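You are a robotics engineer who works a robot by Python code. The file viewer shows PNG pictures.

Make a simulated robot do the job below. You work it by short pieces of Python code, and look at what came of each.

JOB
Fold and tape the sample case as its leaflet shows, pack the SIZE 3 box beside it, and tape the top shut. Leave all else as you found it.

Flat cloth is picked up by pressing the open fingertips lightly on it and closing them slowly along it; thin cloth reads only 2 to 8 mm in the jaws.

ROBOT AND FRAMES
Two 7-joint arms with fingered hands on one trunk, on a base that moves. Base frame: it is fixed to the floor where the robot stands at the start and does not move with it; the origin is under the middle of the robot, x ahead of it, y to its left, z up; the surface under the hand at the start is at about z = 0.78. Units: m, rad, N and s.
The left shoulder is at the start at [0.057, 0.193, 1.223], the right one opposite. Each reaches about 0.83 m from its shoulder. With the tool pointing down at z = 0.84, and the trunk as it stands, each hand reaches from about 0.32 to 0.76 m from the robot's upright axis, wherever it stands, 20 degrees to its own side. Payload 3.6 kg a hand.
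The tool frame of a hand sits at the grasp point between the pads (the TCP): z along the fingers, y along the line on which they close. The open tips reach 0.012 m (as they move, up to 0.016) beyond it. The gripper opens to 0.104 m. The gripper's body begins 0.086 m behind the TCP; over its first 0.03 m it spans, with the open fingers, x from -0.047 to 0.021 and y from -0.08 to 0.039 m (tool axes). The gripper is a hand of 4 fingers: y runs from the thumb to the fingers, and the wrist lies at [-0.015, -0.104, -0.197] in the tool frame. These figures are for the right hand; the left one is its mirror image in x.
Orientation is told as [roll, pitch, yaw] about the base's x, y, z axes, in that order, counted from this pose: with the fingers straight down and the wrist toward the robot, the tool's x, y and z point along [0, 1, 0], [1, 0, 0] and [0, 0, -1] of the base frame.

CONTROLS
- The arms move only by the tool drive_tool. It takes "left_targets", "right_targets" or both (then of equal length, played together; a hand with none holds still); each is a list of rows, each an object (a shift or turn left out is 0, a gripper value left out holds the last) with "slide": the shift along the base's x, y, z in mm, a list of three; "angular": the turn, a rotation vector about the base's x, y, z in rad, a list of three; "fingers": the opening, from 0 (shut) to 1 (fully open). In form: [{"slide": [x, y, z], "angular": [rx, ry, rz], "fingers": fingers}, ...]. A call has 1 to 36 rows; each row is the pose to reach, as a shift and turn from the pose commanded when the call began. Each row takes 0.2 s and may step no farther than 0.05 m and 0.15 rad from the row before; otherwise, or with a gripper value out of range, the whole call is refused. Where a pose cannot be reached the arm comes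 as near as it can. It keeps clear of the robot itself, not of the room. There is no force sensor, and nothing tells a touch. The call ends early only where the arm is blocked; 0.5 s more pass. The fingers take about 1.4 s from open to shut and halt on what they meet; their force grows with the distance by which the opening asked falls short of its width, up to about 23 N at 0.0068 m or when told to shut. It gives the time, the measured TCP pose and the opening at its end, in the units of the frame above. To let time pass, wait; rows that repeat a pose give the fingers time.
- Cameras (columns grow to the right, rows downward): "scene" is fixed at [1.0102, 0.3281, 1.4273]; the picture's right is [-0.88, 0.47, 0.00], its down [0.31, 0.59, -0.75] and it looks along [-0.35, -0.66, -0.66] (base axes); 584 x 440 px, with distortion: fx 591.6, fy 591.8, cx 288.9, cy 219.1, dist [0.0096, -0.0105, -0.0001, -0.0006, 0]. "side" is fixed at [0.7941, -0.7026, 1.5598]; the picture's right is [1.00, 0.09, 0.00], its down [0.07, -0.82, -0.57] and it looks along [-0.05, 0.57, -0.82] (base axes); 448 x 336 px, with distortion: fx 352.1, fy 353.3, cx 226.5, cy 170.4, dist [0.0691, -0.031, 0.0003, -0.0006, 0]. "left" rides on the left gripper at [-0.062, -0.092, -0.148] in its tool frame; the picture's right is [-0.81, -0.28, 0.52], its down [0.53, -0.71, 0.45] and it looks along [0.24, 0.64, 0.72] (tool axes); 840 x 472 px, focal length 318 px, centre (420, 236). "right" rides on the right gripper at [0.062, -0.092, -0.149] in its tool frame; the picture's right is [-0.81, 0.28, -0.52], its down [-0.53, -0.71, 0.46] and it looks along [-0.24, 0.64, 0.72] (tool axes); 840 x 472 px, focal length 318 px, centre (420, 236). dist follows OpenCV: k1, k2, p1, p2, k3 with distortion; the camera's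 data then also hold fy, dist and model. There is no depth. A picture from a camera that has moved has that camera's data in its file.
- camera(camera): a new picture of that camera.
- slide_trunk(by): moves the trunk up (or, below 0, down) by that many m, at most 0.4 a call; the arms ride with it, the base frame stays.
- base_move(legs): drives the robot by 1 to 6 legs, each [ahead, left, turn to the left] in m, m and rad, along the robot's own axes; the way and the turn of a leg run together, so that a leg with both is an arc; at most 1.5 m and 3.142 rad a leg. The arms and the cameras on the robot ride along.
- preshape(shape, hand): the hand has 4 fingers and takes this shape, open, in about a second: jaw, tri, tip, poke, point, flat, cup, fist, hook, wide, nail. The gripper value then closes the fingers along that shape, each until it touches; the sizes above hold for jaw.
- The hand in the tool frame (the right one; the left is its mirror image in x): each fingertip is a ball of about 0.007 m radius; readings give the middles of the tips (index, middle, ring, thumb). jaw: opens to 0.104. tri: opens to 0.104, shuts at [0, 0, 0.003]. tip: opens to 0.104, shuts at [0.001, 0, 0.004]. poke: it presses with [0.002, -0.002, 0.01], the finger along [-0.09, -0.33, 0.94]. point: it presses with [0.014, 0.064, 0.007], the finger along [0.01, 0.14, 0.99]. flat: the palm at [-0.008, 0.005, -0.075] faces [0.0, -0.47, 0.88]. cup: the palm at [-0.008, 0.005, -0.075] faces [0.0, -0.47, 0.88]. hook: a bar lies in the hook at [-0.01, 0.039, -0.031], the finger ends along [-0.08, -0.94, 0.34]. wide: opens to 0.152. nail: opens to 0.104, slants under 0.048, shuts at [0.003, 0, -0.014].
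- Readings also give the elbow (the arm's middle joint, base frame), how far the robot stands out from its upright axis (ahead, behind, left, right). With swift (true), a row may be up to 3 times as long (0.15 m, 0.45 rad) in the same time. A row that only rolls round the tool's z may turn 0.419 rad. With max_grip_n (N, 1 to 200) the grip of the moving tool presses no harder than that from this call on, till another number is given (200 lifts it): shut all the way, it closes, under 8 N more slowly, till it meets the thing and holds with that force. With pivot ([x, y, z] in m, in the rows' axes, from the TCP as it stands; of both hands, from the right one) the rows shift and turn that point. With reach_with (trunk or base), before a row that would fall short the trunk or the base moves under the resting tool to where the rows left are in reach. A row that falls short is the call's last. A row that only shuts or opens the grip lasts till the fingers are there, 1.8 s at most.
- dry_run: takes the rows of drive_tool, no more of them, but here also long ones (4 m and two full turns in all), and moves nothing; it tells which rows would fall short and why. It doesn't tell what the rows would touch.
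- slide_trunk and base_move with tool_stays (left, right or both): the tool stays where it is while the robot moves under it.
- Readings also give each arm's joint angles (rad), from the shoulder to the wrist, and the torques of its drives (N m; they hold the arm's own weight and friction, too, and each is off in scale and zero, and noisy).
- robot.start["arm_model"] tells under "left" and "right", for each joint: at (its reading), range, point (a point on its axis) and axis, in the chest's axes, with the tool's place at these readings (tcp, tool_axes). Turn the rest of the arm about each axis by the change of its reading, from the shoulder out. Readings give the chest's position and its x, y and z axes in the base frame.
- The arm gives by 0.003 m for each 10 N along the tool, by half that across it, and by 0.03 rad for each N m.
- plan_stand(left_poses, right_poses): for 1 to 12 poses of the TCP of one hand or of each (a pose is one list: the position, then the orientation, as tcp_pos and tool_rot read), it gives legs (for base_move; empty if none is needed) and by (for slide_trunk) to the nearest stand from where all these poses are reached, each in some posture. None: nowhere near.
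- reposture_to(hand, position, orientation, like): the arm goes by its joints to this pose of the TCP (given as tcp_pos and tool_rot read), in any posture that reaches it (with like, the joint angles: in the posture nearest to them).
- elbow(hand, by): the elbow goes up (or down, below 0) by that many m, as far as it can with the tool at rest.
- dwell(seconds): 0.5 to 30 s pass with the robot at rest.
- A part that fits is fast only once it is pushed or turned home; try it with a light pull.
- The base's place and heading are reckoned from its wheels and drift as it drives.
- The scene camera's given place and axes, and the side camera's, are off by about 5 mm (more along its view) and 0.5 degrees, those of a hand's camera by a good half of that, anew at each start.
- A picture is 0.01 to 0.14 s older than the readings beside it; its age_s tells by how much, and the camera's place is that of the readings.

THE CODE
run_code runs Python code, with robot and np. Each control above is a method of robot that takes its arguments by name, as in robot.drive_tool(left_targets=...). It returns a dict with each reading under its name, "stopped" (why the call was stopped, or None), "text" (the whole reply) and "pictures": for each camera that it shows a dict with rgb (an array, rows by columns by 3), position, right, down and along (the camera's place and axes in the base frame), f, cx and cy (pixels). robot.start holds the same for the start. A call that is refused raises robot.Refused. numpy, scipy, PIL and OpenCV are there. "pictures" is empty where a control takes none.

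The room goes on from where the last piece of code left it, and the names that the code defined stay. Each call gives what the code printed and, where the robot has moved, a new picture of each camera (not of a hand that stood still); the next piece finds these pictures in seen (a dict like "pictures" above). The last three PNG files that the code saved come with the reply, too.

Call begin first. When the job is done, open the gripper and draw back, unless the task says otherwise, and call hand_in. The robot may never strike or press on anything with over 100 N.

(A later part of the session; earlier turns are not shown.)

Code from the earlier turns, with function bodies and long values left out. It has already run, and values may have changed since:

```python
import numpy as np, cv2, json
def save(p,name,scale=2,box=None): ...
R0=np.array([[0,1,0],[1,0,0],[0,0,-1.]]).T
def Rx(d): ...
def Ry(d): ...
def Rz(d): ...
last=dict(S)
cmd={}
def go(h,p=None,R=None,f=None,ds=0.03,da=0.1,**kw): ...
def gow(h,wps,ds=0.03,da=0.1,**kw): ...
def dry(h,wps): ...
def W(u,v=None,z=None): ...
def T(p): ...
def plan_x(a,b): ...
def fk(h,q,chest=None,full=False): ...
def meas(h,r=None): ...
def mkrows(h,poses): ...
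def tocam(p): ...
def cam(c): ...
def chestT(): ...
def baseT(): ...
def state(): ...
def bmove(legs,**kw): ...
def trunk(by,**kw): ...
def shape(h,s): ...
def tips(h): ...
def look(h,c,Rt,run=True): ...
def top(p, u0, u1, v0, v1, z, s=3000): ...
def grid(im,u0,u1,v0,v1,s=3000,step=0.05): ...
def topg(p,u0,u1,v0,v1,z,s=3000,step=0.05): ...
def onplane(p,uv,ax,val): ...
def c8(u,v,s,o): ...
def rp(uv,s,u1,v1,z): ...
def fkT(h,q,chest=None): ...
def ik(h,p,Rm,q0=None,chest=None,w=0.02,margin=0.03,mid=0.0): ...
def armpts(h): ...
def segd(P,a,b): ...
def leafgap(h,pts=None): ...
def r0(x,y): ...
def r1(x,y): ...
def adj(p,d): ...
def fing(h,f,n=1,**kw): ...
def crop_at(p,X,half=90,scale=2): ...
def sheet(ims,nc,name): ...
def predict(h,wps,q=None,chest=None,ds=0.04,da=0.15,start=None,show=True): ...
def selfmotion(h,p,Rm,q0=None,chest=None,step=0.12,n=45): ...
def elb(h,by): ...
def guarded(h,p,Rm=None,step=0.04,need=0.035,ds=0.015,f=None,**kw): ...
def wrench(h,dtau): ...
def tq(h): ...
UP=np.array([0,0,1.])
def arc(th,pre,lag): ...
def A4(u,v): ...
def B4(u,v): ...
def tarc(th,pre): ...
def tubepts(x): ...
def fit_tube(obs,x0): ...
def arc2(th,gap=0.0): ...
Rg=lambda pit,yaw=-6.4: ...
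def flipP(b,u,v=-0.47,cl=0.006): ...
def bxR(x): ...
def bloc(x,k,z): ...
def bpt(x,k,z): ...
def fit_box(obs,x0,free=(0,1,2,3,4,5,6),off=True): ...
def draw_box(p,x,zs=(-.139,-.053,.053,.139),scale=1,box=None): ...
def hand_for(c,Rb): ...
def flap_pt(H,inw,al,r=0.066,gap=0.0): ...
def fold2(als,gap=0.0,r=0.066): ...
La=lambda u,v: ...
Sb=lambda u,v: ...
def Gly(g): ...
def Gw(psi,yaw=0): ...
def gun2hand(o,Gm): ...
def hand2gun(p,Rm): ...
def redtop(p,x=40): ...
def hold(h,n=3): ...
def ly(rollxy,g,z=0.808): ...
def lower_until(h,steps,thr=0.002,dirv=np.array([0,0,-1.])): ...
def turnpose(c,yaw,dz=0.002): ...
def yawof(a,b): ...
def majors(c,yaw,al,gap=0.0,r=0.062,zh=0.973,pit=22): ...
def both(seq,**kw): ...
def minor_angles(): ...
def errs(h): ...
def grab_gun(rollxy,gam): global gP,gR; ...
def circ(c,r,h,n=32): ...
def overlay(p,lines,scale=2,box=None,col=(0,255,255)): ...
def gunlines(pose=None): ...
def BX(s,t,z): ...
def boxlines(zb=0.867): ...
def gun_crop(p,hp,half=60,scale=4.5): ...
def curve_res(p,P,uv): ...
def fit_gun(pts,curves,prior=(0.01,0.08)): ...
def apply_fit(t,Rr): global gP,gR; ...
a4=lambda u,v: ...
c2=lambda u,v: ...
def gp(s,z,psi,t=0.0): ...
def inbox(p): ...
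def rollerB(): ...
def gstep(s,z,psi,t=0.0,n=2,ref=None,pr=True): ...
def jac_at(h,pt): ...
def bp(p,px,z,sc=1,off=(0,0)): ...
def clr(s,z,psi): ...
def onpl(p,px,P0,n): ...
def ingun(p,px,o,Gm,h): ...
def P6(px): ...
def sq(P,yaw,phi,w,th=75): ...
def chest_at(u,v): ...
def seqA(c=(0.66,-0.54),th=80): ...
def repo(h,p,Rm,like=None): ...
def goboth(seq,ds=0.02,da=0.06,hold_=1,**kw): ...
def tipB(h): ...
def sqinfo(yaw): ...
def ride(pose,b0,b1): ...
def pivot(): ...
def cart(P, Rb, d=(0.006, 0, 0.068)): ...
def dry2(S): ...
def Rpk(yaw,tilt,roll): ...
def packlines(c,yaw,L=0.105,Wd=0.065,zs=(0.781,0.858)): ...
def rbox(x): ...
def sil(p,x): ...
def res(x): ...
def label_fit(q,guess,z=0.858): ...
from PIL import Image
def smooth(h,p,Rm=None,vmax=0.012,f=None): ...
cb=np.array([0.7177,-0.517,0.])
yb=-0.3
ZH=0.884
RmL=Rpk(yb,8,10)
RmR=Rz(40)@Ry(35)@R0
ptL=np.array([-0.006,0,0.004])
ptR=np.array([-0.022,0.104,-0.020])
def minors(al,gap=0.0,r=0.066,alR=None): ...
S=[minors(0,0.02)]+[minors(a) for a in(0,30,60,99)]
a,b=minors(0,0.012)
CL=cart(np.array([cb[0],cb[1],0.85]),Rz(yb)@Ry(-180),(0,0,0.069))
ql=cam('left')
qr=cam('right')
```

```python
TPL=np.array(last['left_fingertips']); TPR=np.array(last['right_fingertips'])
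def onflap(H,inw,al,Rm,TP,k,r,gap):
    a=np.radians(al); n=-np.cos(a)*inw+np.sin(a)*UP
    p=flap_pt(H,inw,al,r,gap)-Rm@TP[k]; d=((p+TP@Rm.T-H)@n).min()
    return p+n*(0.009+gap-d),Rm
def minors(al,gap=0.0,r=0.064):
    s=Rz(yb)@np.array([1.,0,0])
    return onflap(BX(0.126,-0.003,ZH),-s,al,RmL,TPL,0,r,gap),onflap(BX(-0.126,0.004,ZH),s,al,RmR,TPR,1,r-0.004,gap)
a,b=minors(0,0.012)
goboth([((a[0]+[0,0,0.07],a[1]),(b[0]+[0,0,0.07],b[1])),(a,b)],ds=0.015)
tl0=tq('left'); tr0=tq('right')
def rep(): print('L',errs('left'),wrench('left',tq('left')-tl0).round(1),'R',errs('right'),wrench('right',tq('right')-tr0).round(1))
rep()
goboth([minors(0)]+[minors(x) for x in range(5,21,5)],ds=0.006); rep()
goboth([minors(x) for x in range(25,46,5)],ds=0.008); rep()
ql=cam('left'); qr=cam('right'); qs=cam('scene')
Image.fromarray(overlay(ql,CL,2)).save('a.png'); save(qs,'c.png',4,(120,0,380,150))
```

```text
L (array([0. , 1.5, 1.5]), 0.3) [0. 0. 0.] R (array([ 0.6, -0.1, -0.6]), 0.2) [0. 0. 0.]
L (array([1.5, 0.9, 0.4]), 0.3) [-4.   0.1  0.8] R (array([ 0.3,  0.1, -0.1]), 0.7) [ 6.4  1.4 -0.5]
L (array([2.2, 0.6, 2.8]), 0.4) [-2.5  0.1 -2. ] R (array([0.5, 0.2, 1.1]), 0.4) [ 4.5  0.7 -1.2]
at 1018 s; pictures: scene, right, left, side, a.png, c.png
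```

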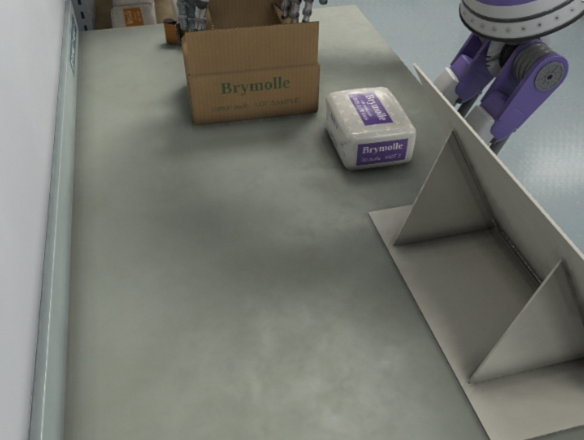

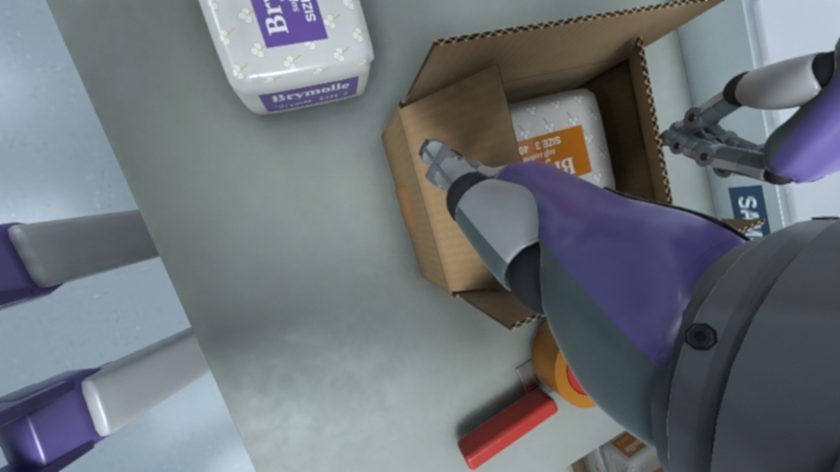

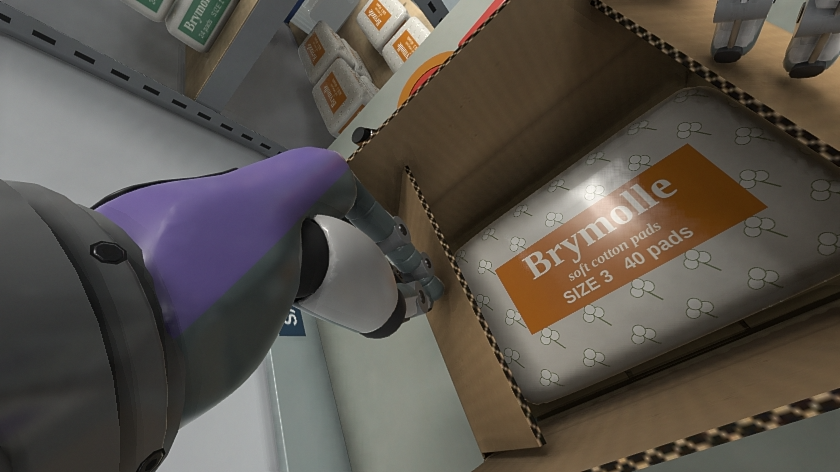

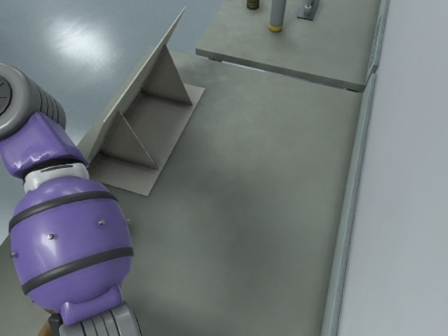

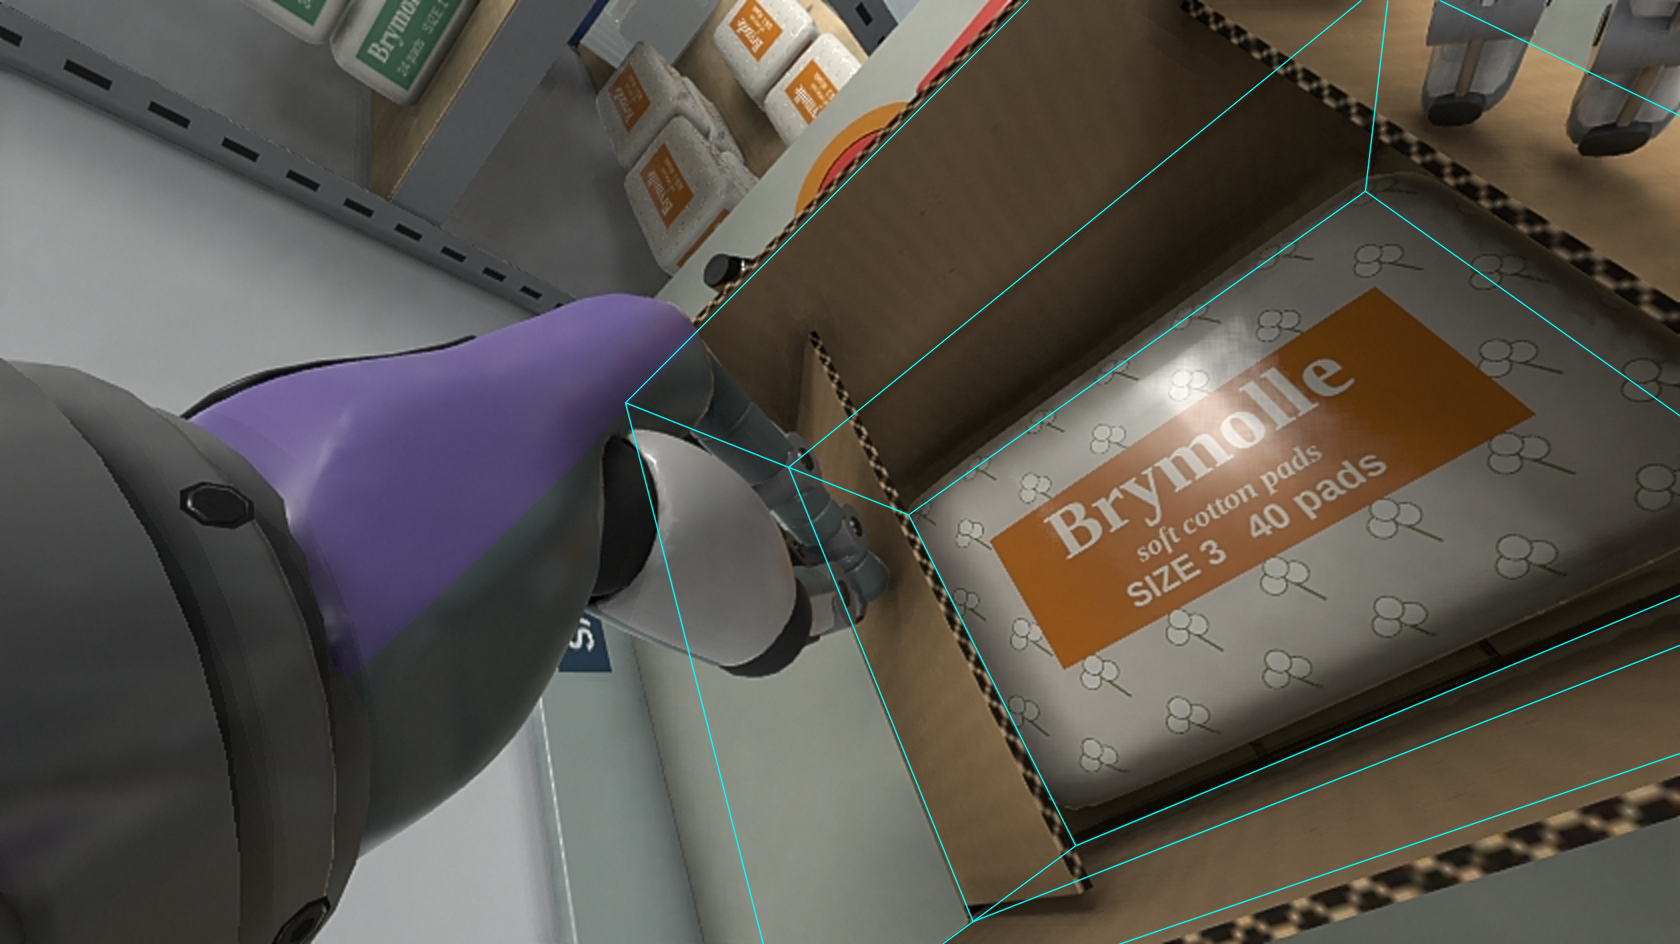

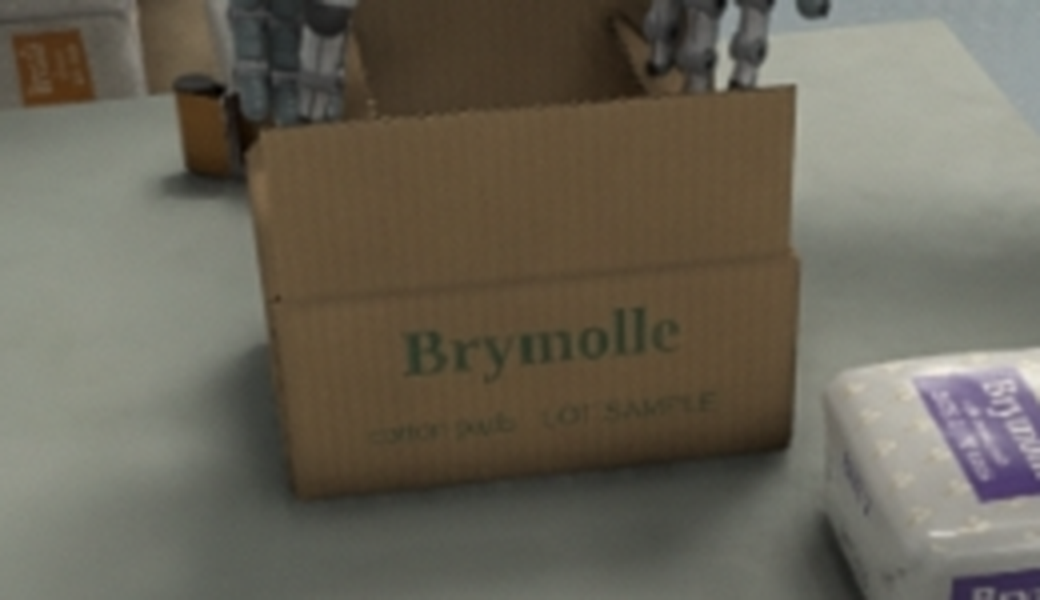

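```python
goboth([minors(x) for x in range(50,76,5)],ds=0.008); rep()
goboth([minors(x) for x in range(80,91,5)],ds=0.008); rep()
goboth([minors(x) for x in (95,)],ds=0.004); rep()
goboth([minors(x) for x in (100,)],ds=0.004); rep()
print(tips('left'),tips('right'))
ql=cam('left'); qr=cam('right'); qs=cam('scene')
Image.fromarray(overlay(ql,CL,2)).save('a.png'); save(qr,'b.png',2)
```

```text
L (array([ 1.2, -0.3,  2.4]), 0.2) [-0.9 -0.6 -4.2] R (array([ 0.2, -1.4,  1.4]), 0.4) [ 2.7  0.5 -1.3]
L (array([ 1.7, -0.6,  1.9]), 0.1) [ 1.  -2.5 -5.3] R (array([0.8, 0.4, 1.2]), 0.7) [ 0.6 -0.7 -0.4]
L (array([1. , 0.4, 1.9]), 0.1) [ 0.1 -0.9 -4. ] R (array([ 1.7, -0.5,  0.1]), 0.6) [ 0.  -1.4 -0. ]
L (array([ 1. , -0.3,  1. ]), 0.1) [ 0.5 -1.6 -5. ] R (array([ 2.5, -0.9,  1.6]), 0.6) [-0.5 -2.3  0.9]
[[ 0.7801 -0.5206  0.8828]
 [ 0.7979 -0.5186  0.8859]
 [ 0.8139 -0.5227  0.8905]
 [ 0.7877 -0.5182  0.887 ]] [[ 0.6334 -0.5034  0.8942]
 [ 0.6556 -0.5135  0.8861]
 [ 0.666  -0.5334  0.8945]
 [ 0.6027 -0.4896  0.9366]]
at 1023 s; pictures: scene, right, left, side, a.png, b.png
```

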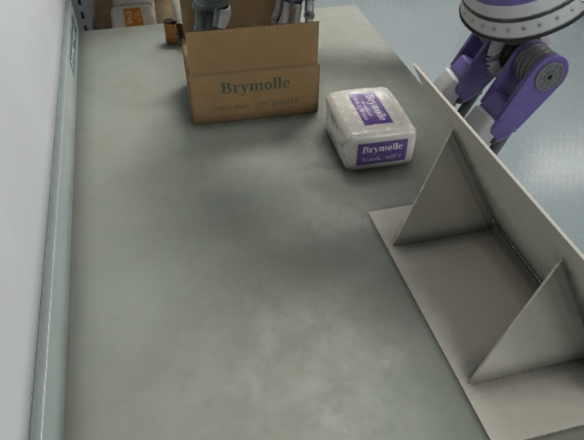

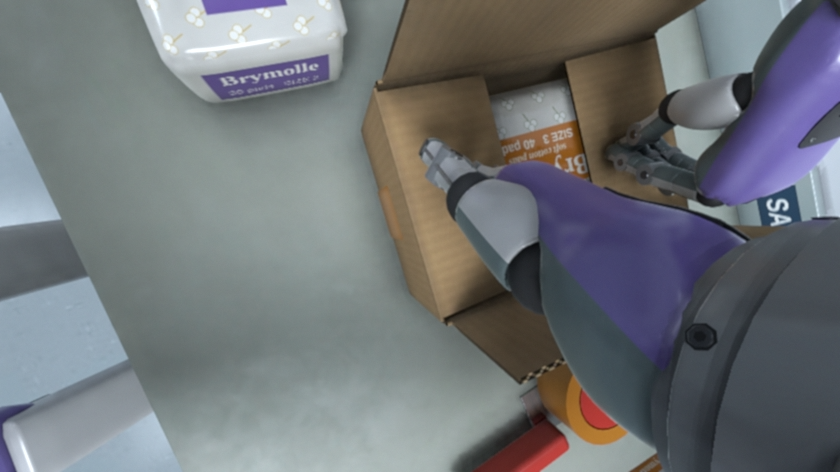

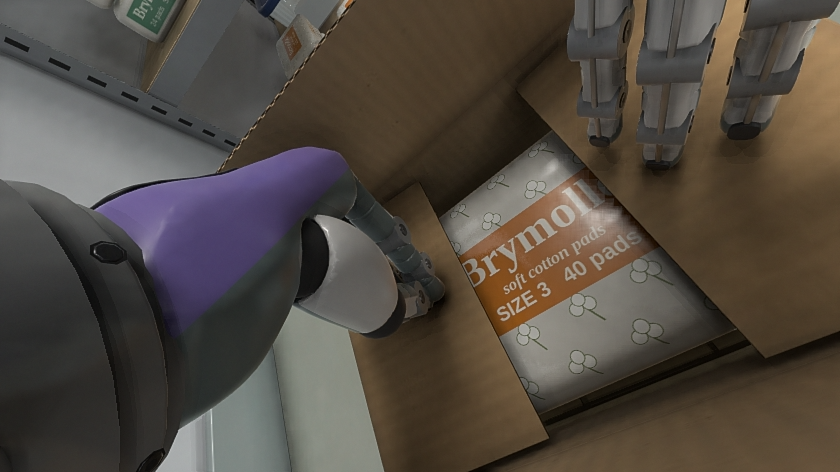

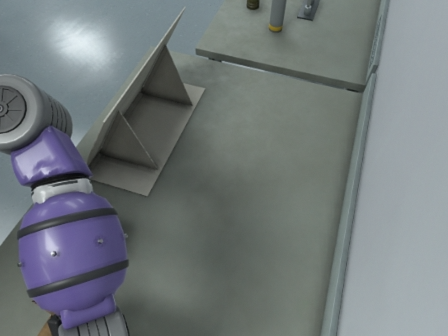

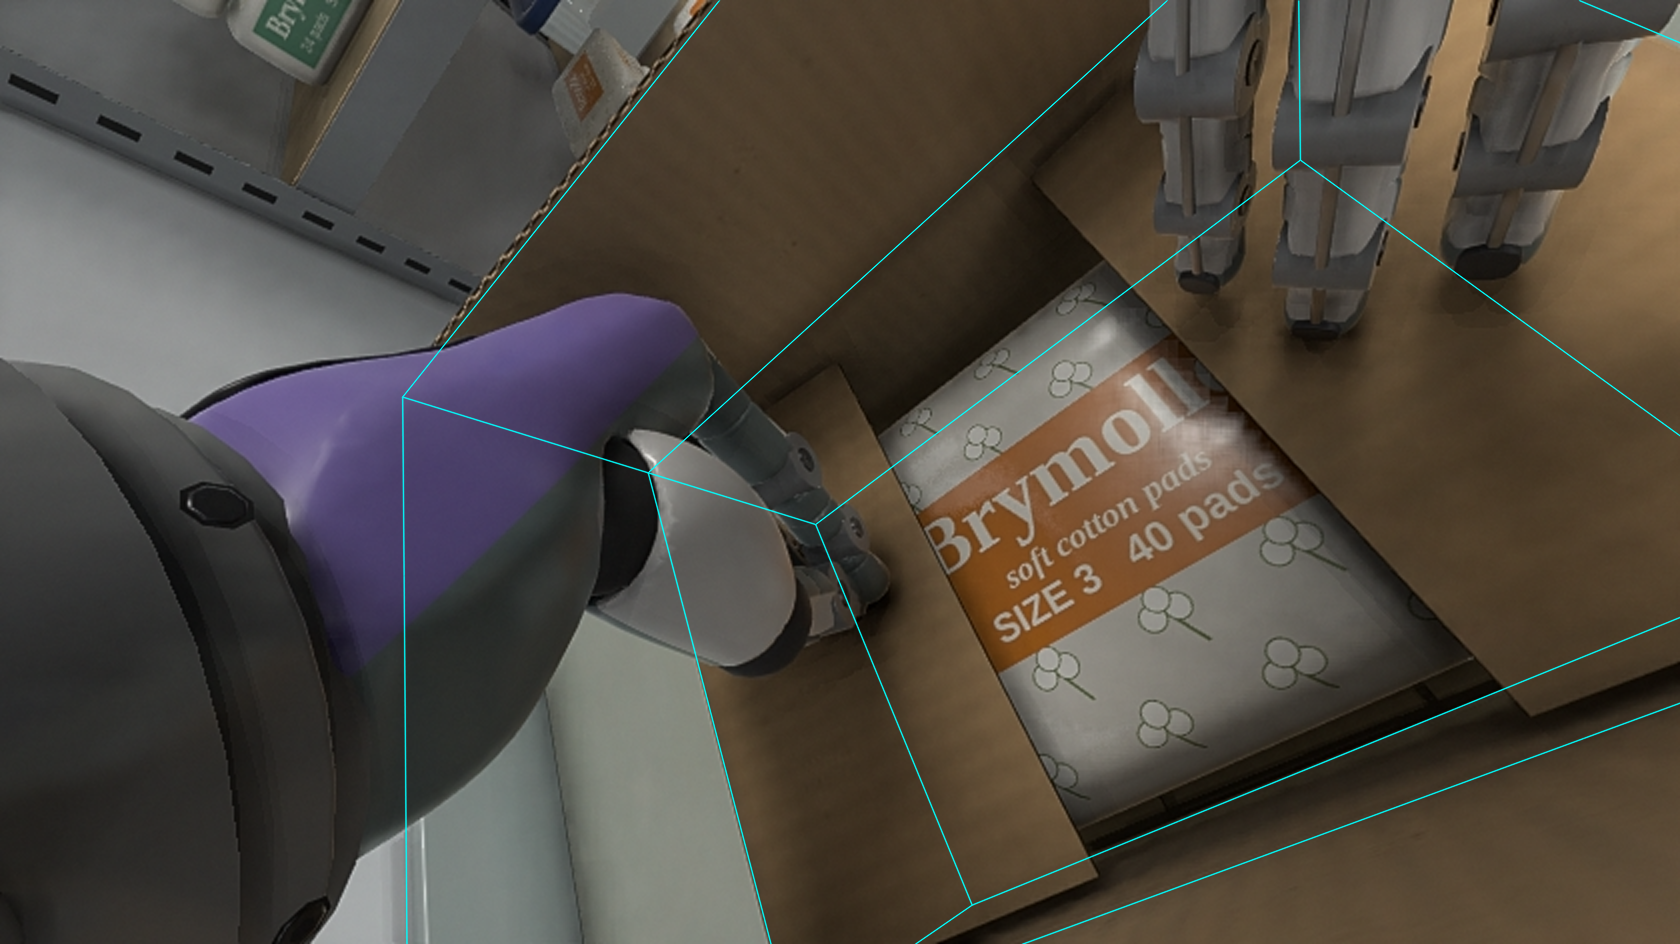

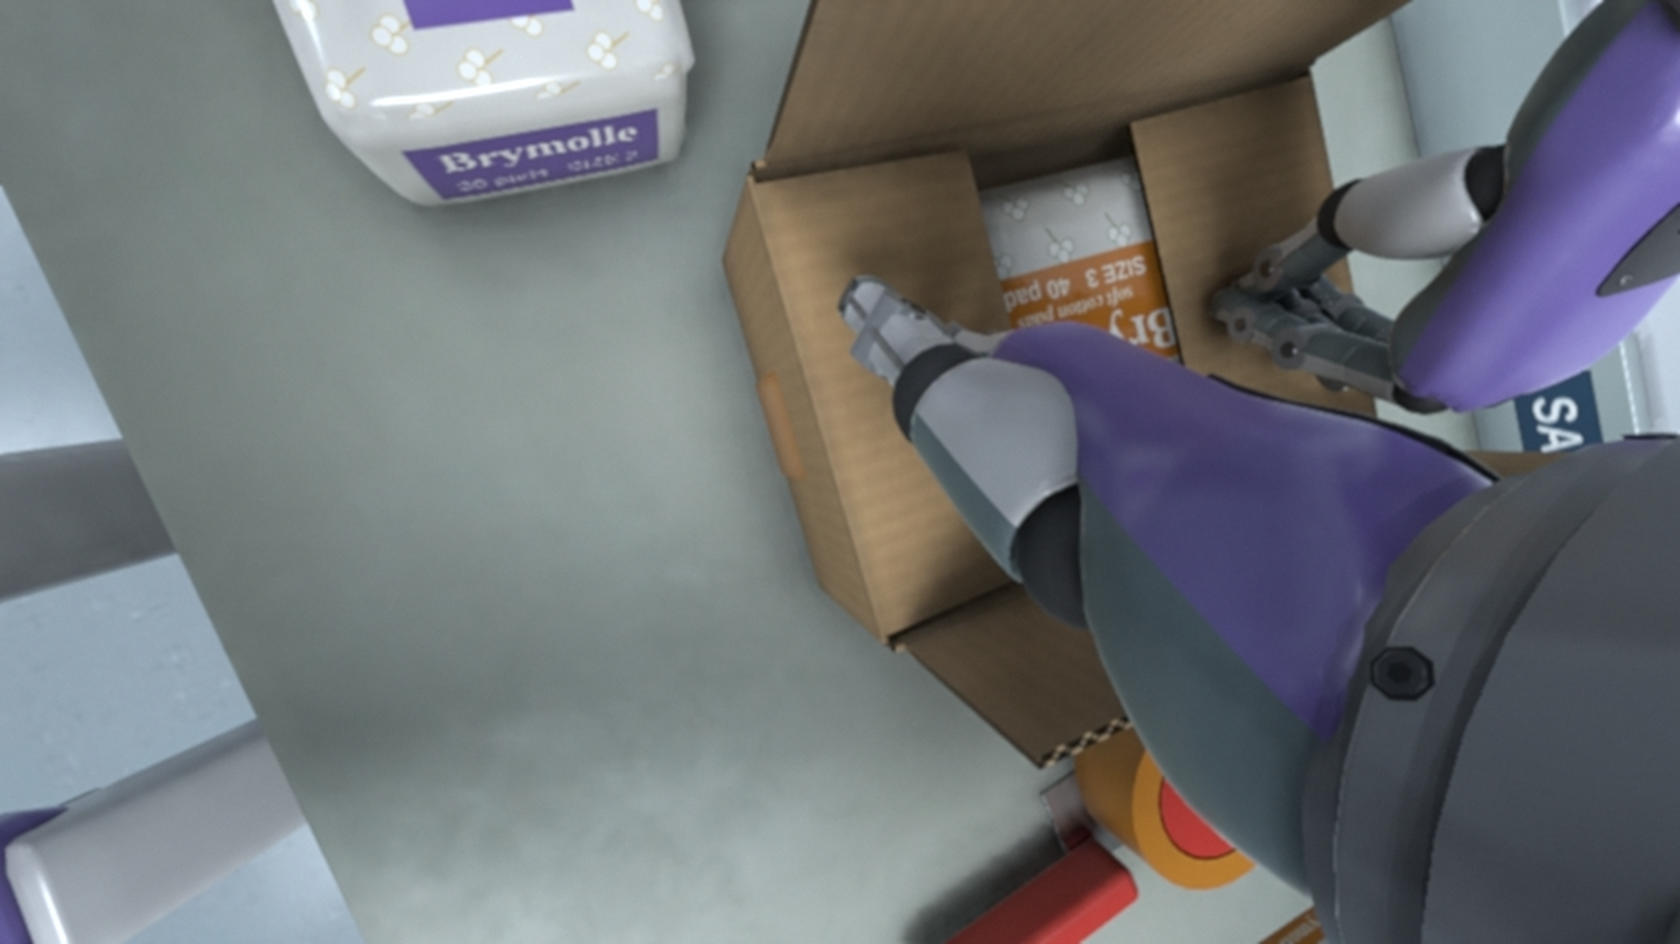

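```python
goboth([minors(103)],ds=0.004,hold_=6); rep()
goboth([minors(x) for x in (90,75,60,50)]+[minors(45,0.01)],ds=0.01)
a,b=minors(45,0.01)
goboth([((a[0]+[0,0,0.08],a[1]),(b[0]+[-0.01,0,0.08],b[1]))],ds=0.02)
ql=cam('left'); qr=cam('right'); qs=cam('scene')
Image.fromarray(overlay(ql,CL,2)).save('a.png'); save(qr,'b.png',2)
```

```text
L (array([ 0.3, -1.1,  1.8]), 0.1) [ 0.6 -1.5 -5.3] R (array([ 2.6, -0.1,  0.5]), 0.7) [-1.1 -0.5  0.5]
at 1029 s; pictures: scene, right, left, side, a.png, b.png
```

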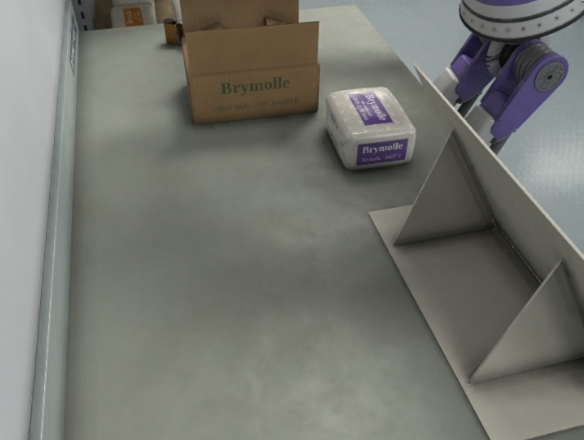

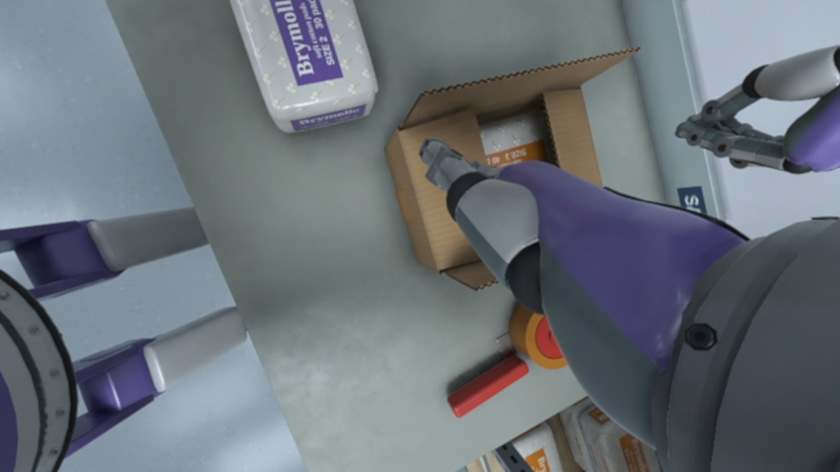

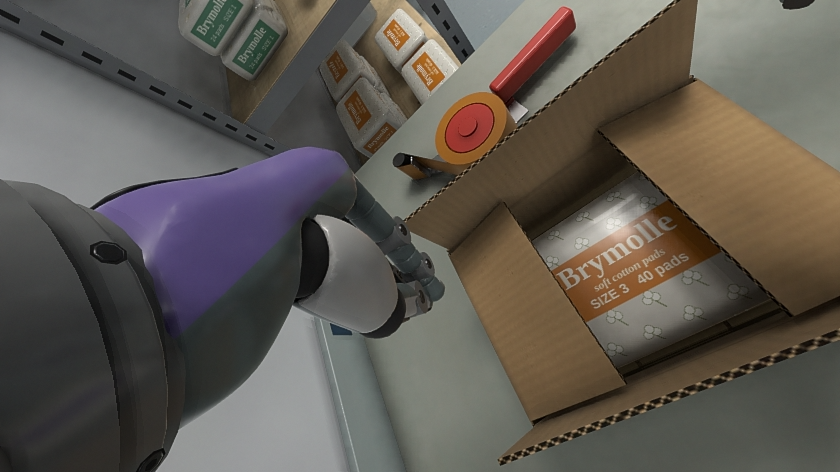

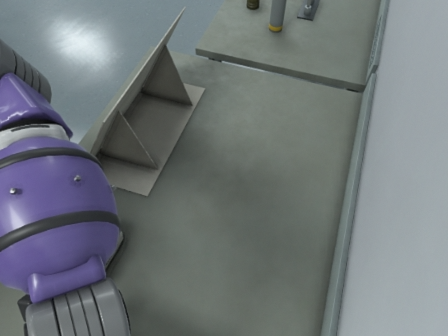

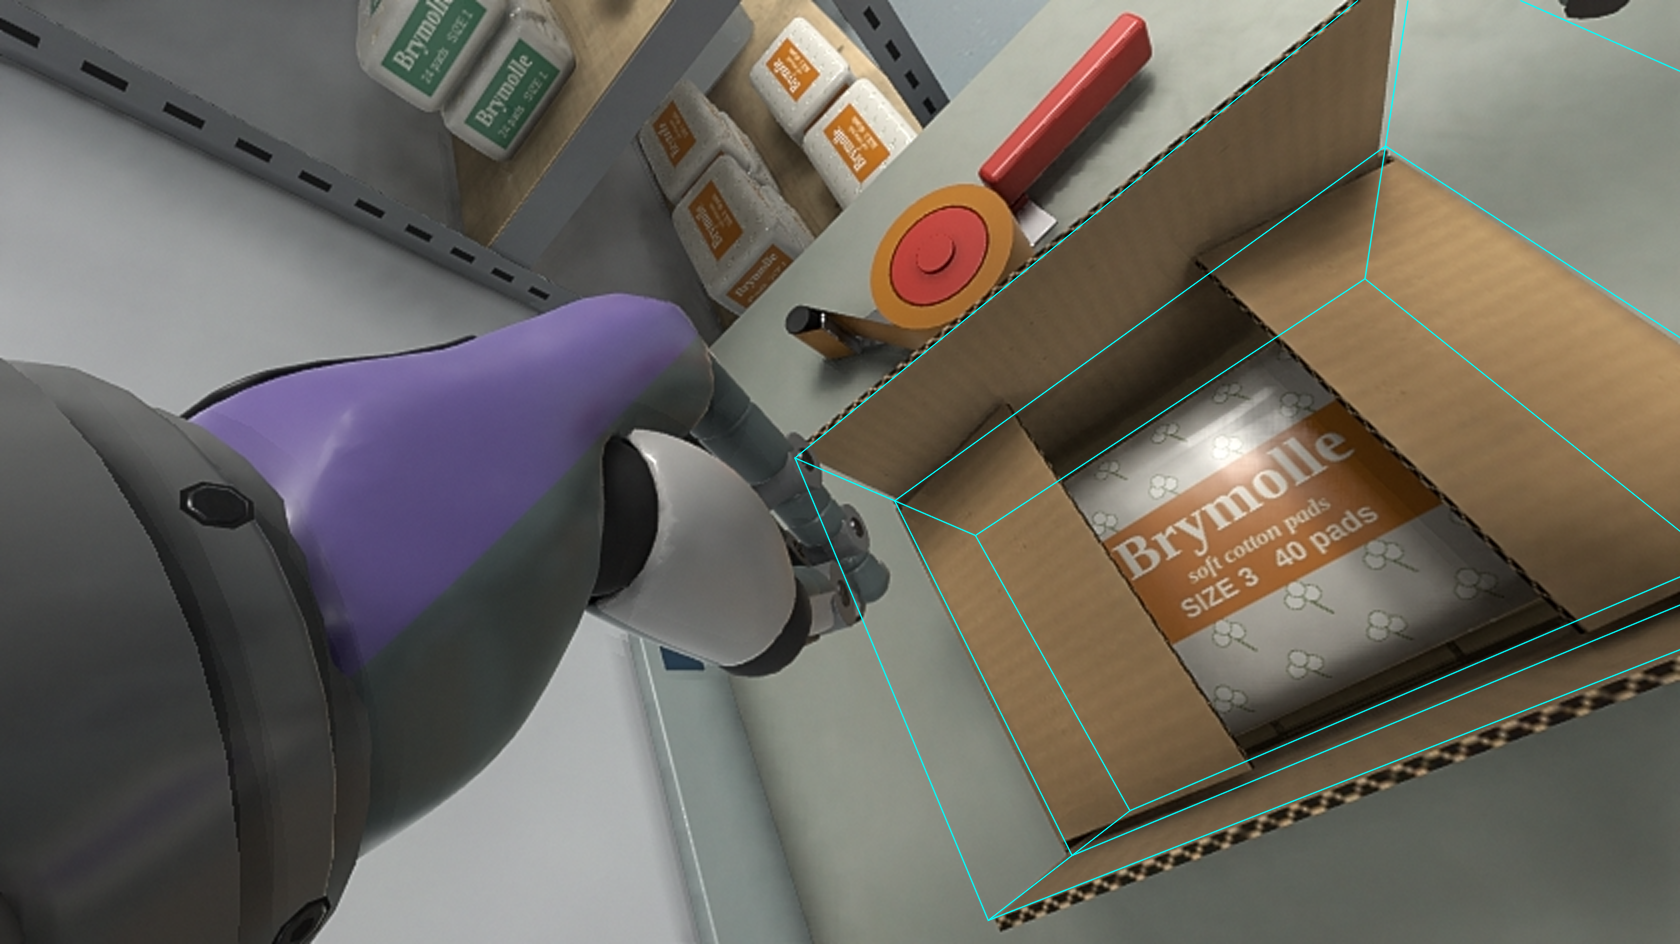

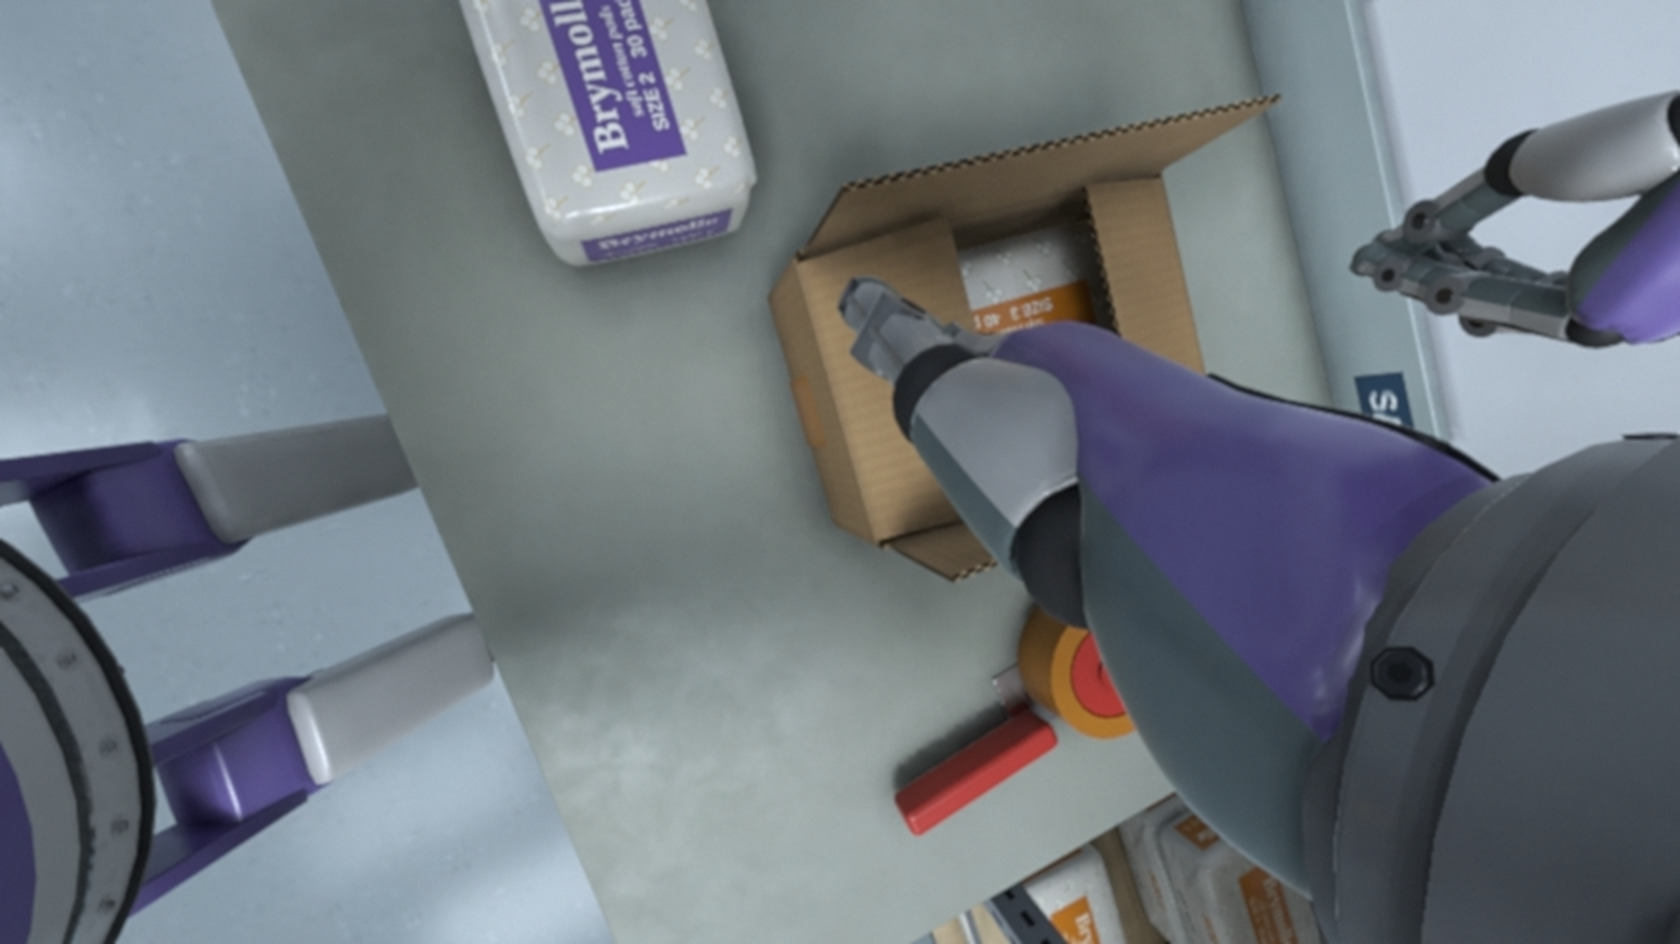

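```python
ZM=0.887
bR=majors(cb,yb,0,gap=0.014,zh=ZM)[1]
gow('right',[(cmd['right'][0]+[0,-0.05,0.02],RmR),(bR[0]+[0,-0.01,0.08],bR[1])],ds=0.025)
RW=Rz(yb)@Rx(-8)@Ry(-1)@R0
predict('left',[(BX(0,0.022,1.03),RW),(BX(0,0.022,0.88),RW)])
dry('left',[(BX(0.05,0.022,1.04),Rz(-45)@R0),(BX(0,0.022,1.03),RW),(BX(0,0.022,0.88),RW)]);
```

```text
right at [ 0.6732 -0.7348  1.0494] err mm [-0.4 -0.2 -0.8] deg [-0.1  0.  -0. ] op 0.0
left [ 0.7178 -0.495   1.03  ] err 0.000 q [ 2.58  0.46 -2.35  2.13  1.01 -0.84  1.96] el [ 0.53 -0.23  1.39] wr [ 0.61 -0.45  1.22] leaf [0.215 0.222 0.325 0.347]
left [ 0.7178 -0.495   0.88  ] err 0.000 q [ 2.16  0.4  -2.4   1.98  0.54 -0.89  2.22] el [ 0.58 -0.25  1.27] wr [ 0.61 -0.45  1.07] leaf [0.196 0.193 0.288 0.308]
every row is in reach
at 1032 s; pictures: scene, right, side
```

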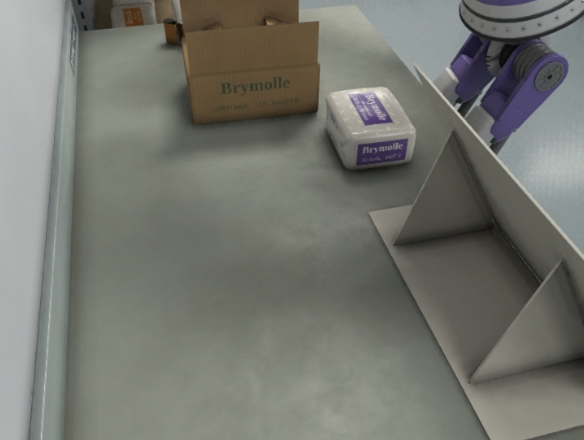

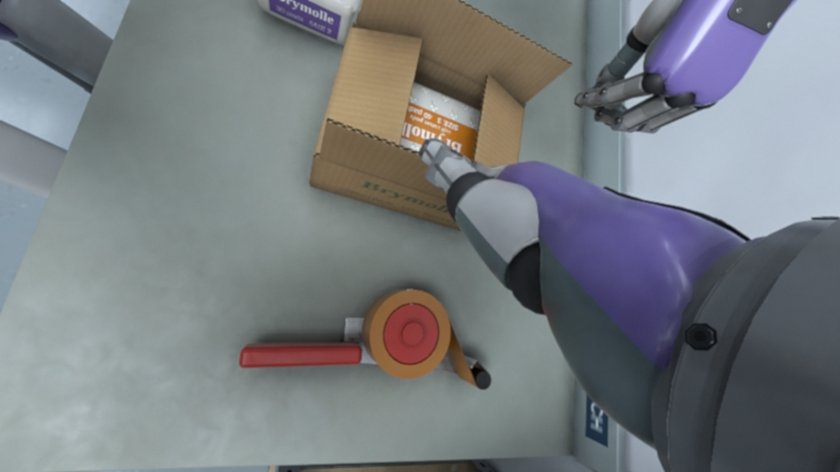

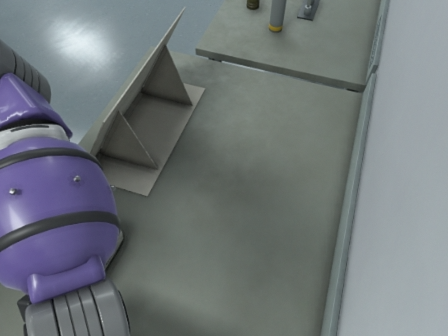

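```python
gow('left',[(BX(0.05,0.022,1.04),Rz(-45)@R0),(BX(0,0.022,1.03),RW)])
shape('left','wide'); fing('left',0.95,n=2)
go('left',BX(0,0.022,0.92),RW,ds=0.02)
tl0=tq('left'); tp=tips('left'); print((tp-cb).round(4))
dz=0.892-tp[:,2].mean(); print(dz)
go('left',cmd['left'][0]+[0,0,dz],ds=0.008); print(wrench('left',tq('left')-tl0).round(1),(tips('left')-cb).round(4))
ql=cam('left'); qr=cam('right'); qs=cam('scene')
Image.fromarray(overlay(ql,CL,2)).save('a.png'); Image.fromarray(overlay(qr,CL,3,(240,0,640,280))).save('b.png')
```

```text
left at [ 0.7176 -0.496   1.0302] err mm [-0.3 -1.   0.2] deg [ 0.3 -0.2  0.1] op 0.0
left at [ 0.7176 -0.496   0.9197] err mm [-0.3 -1.  -0.3] deg [ 0.3 -0.2 -0. ] op 0.1441
[[ 0.0782  0.0163  0.9329]
 [ 0.0792  0.0332  0.9297]
 [ 0.0797  0.0505  0.9315]
 [-0.0808  0.0225  0.9296]]
-0.038909898966036804
left at [ 0.7198 -0.4951  0.8825] err mm [ 2.  -0.1  1.4] deg [ 0.3 -0.2  0.1] op 0.1449
[-2.   0.3 -2.5] [[ 0.0804  0.0174  0.8957]
 [ 0.0823  0.0334  0.8926]
 [ 0.0819  0.0517  0.8944]
 [-0.0781  0.0225  0.892 ]]
at 1041 s; pictures: scene, left, side, a.png, b.png
```

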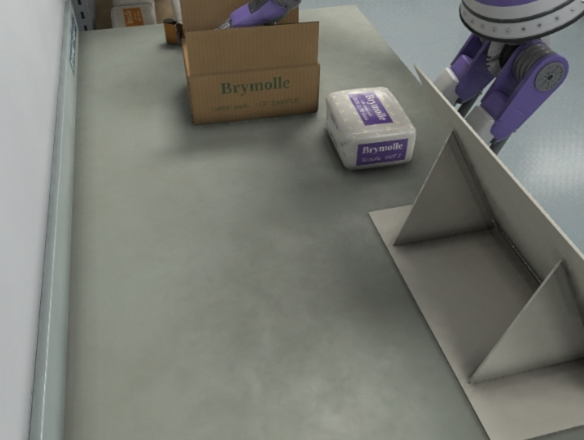

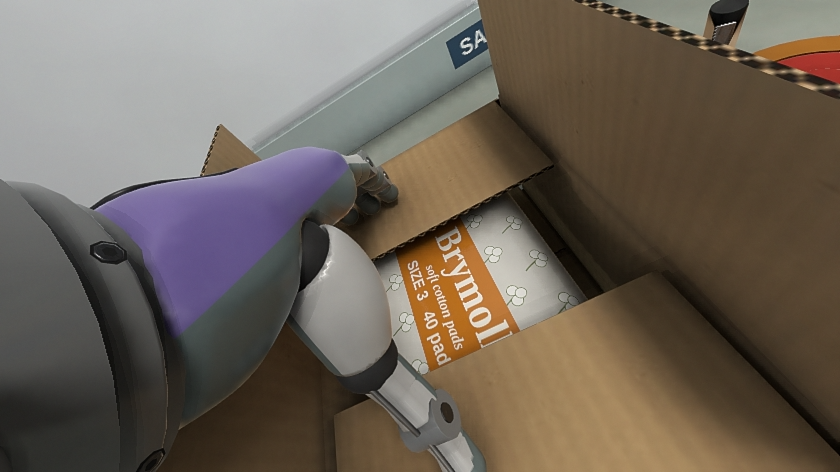

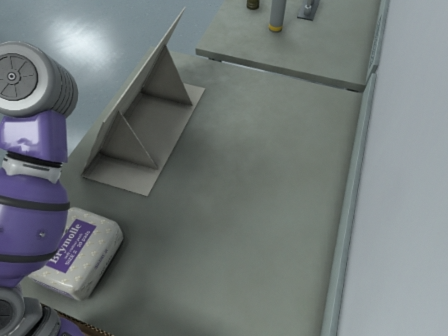

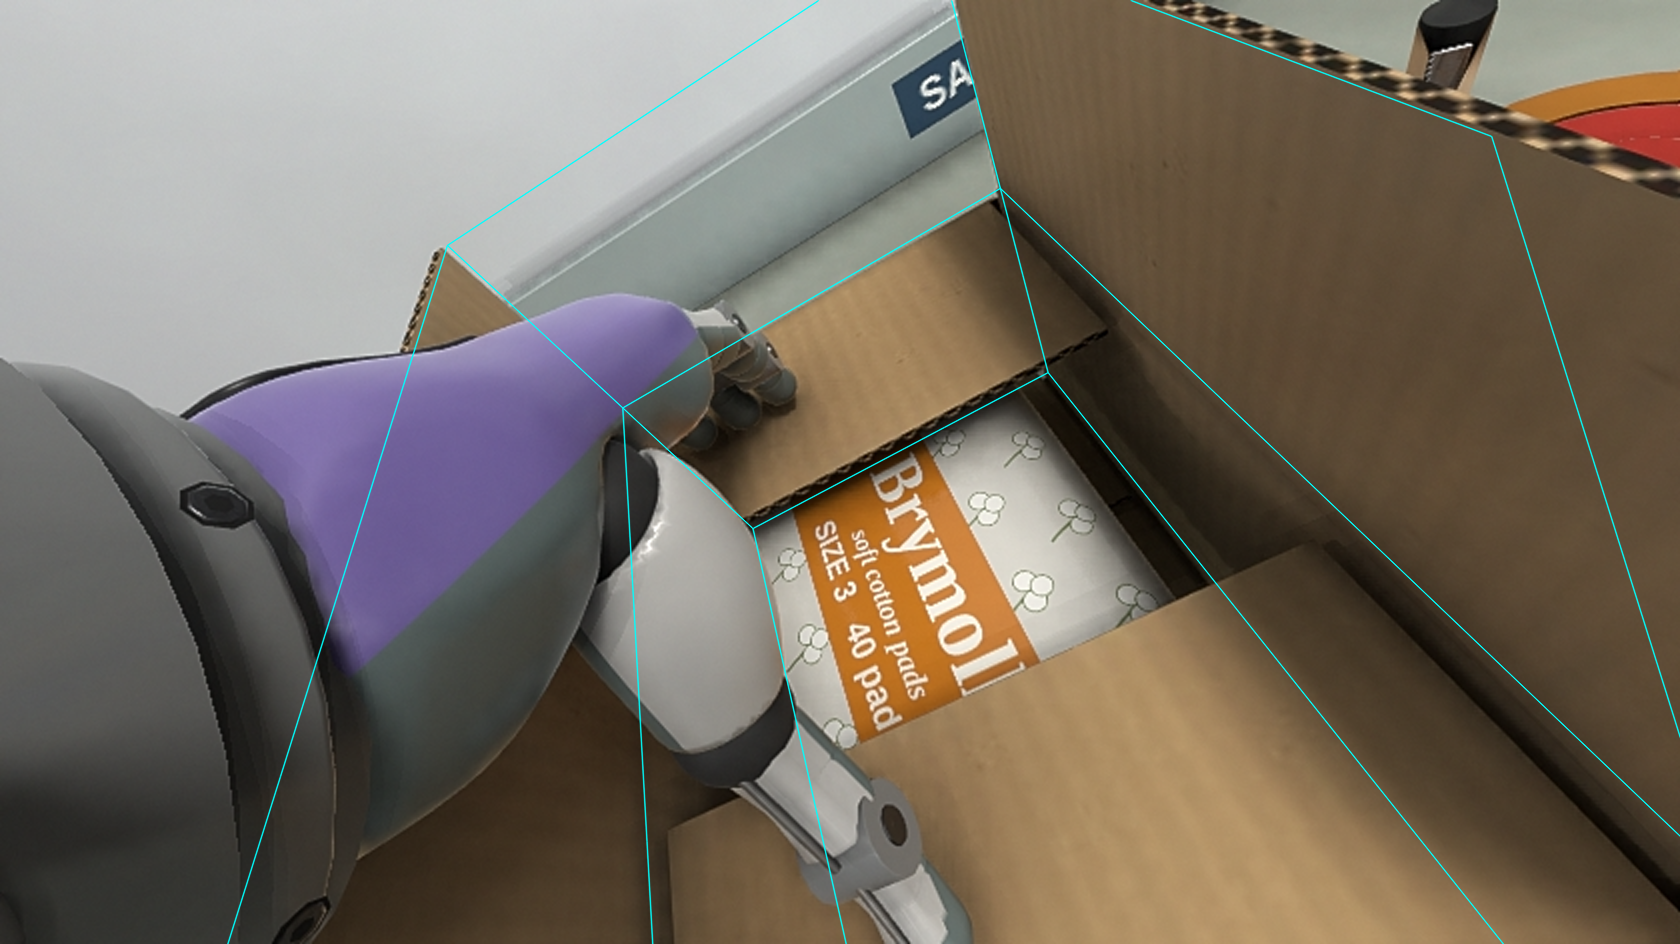

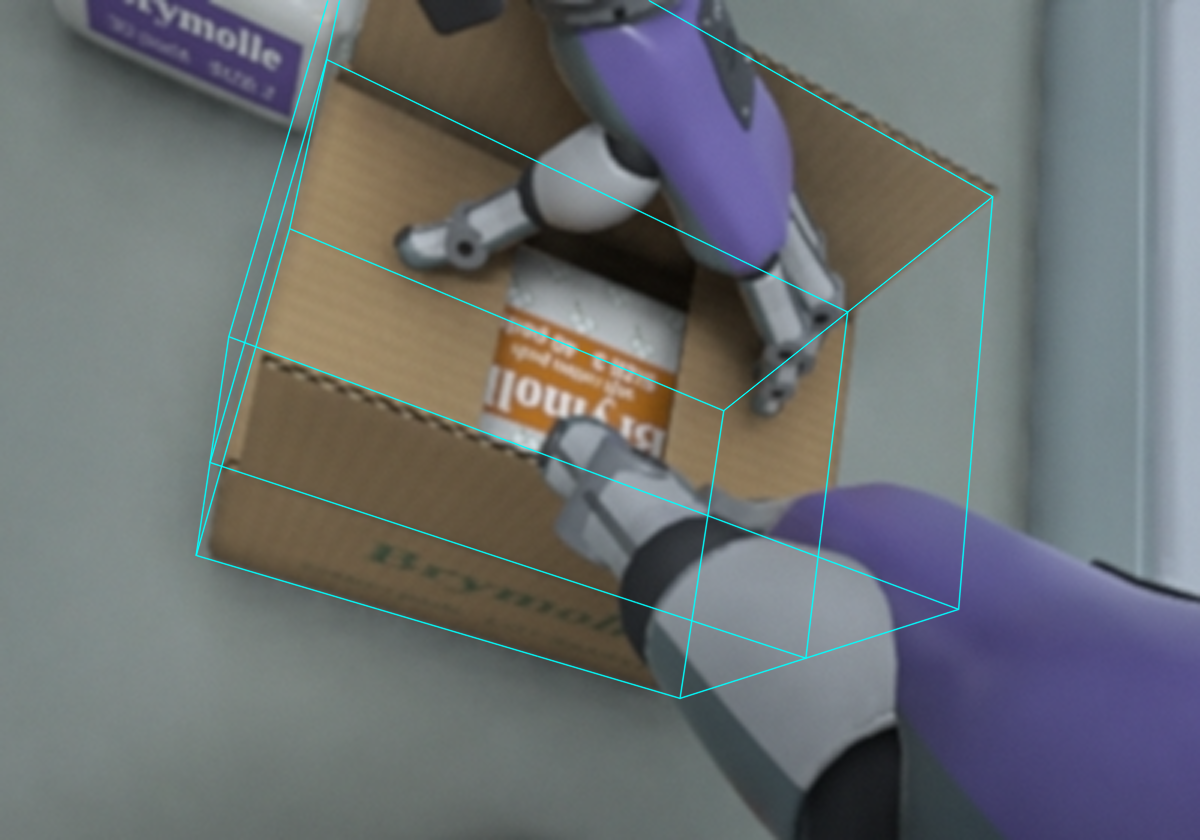

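```python
go('left',cmd['left'][0]+[-0.001,0,-0.003])
mR=lambda al,gap=0.0,r=0.062: majors(cb,yb,al,gap=gap,r=r,zh=ZM)[1]
gow('right',[(mR(0,0.014)[0]+[0,0,0.05],mR(0)[1]),mR(0,0.014)],ds=0.015); tr0=tq('right'); tl0=tq('left')
gow('right',[mR(x) for x in range(0,21,5)],ds=0.006); rep()
gow('right',[mR(x) for x in range(25,46,5)],ds=0.006); rep()
ql=cam('left'); qr=cam('right'); qs=cam('scene')
Image.fromarray(overlay(ql,CL,2)).save('a.png'); save(qs,'c.png',4,(120,0,380,150))
```

```text
left at [ 0.7203 -0.4965  0.881 ] err mm [ 3.5 -1.5  2.9] deg [ 0.3 -0.3  0.1] op 0.1459
right at [ 0.6736 -0.7245  0.9697] err mm [-0.1  0.1 -0.5] deg [-0.2  0.  -0.1] op 0.0
right at [ 0.6754 -0.6916  0.971 ] err mm [ 1.5 -2.8  1.5] deg [-0.2 -0.2 -0.4] op 0.0
L (array([ 1.7, -1.3,  2.3]), 0.1) [-0.2 -0.4  1.1] R (array([ 1.5, -2.8,  1.5]), 0.5) [ 0.5  6.8 -2.7]
right at [ 0.6753 -0.6675  0.9599] err mm [ 1.3 -3.4  1.5] deg [ 0.4 -0.7 -0.8] op 0.0
L (array([0.2, 0.5, 1.5]), 0.1) [ 1.  -1.4  0.8] R (array([ 1.3, -3.4,  1.5]), 1.1) [-1.  10.2 -4.2]
at 1047 s; pictures: scene, right, side, a.png, c.png
```

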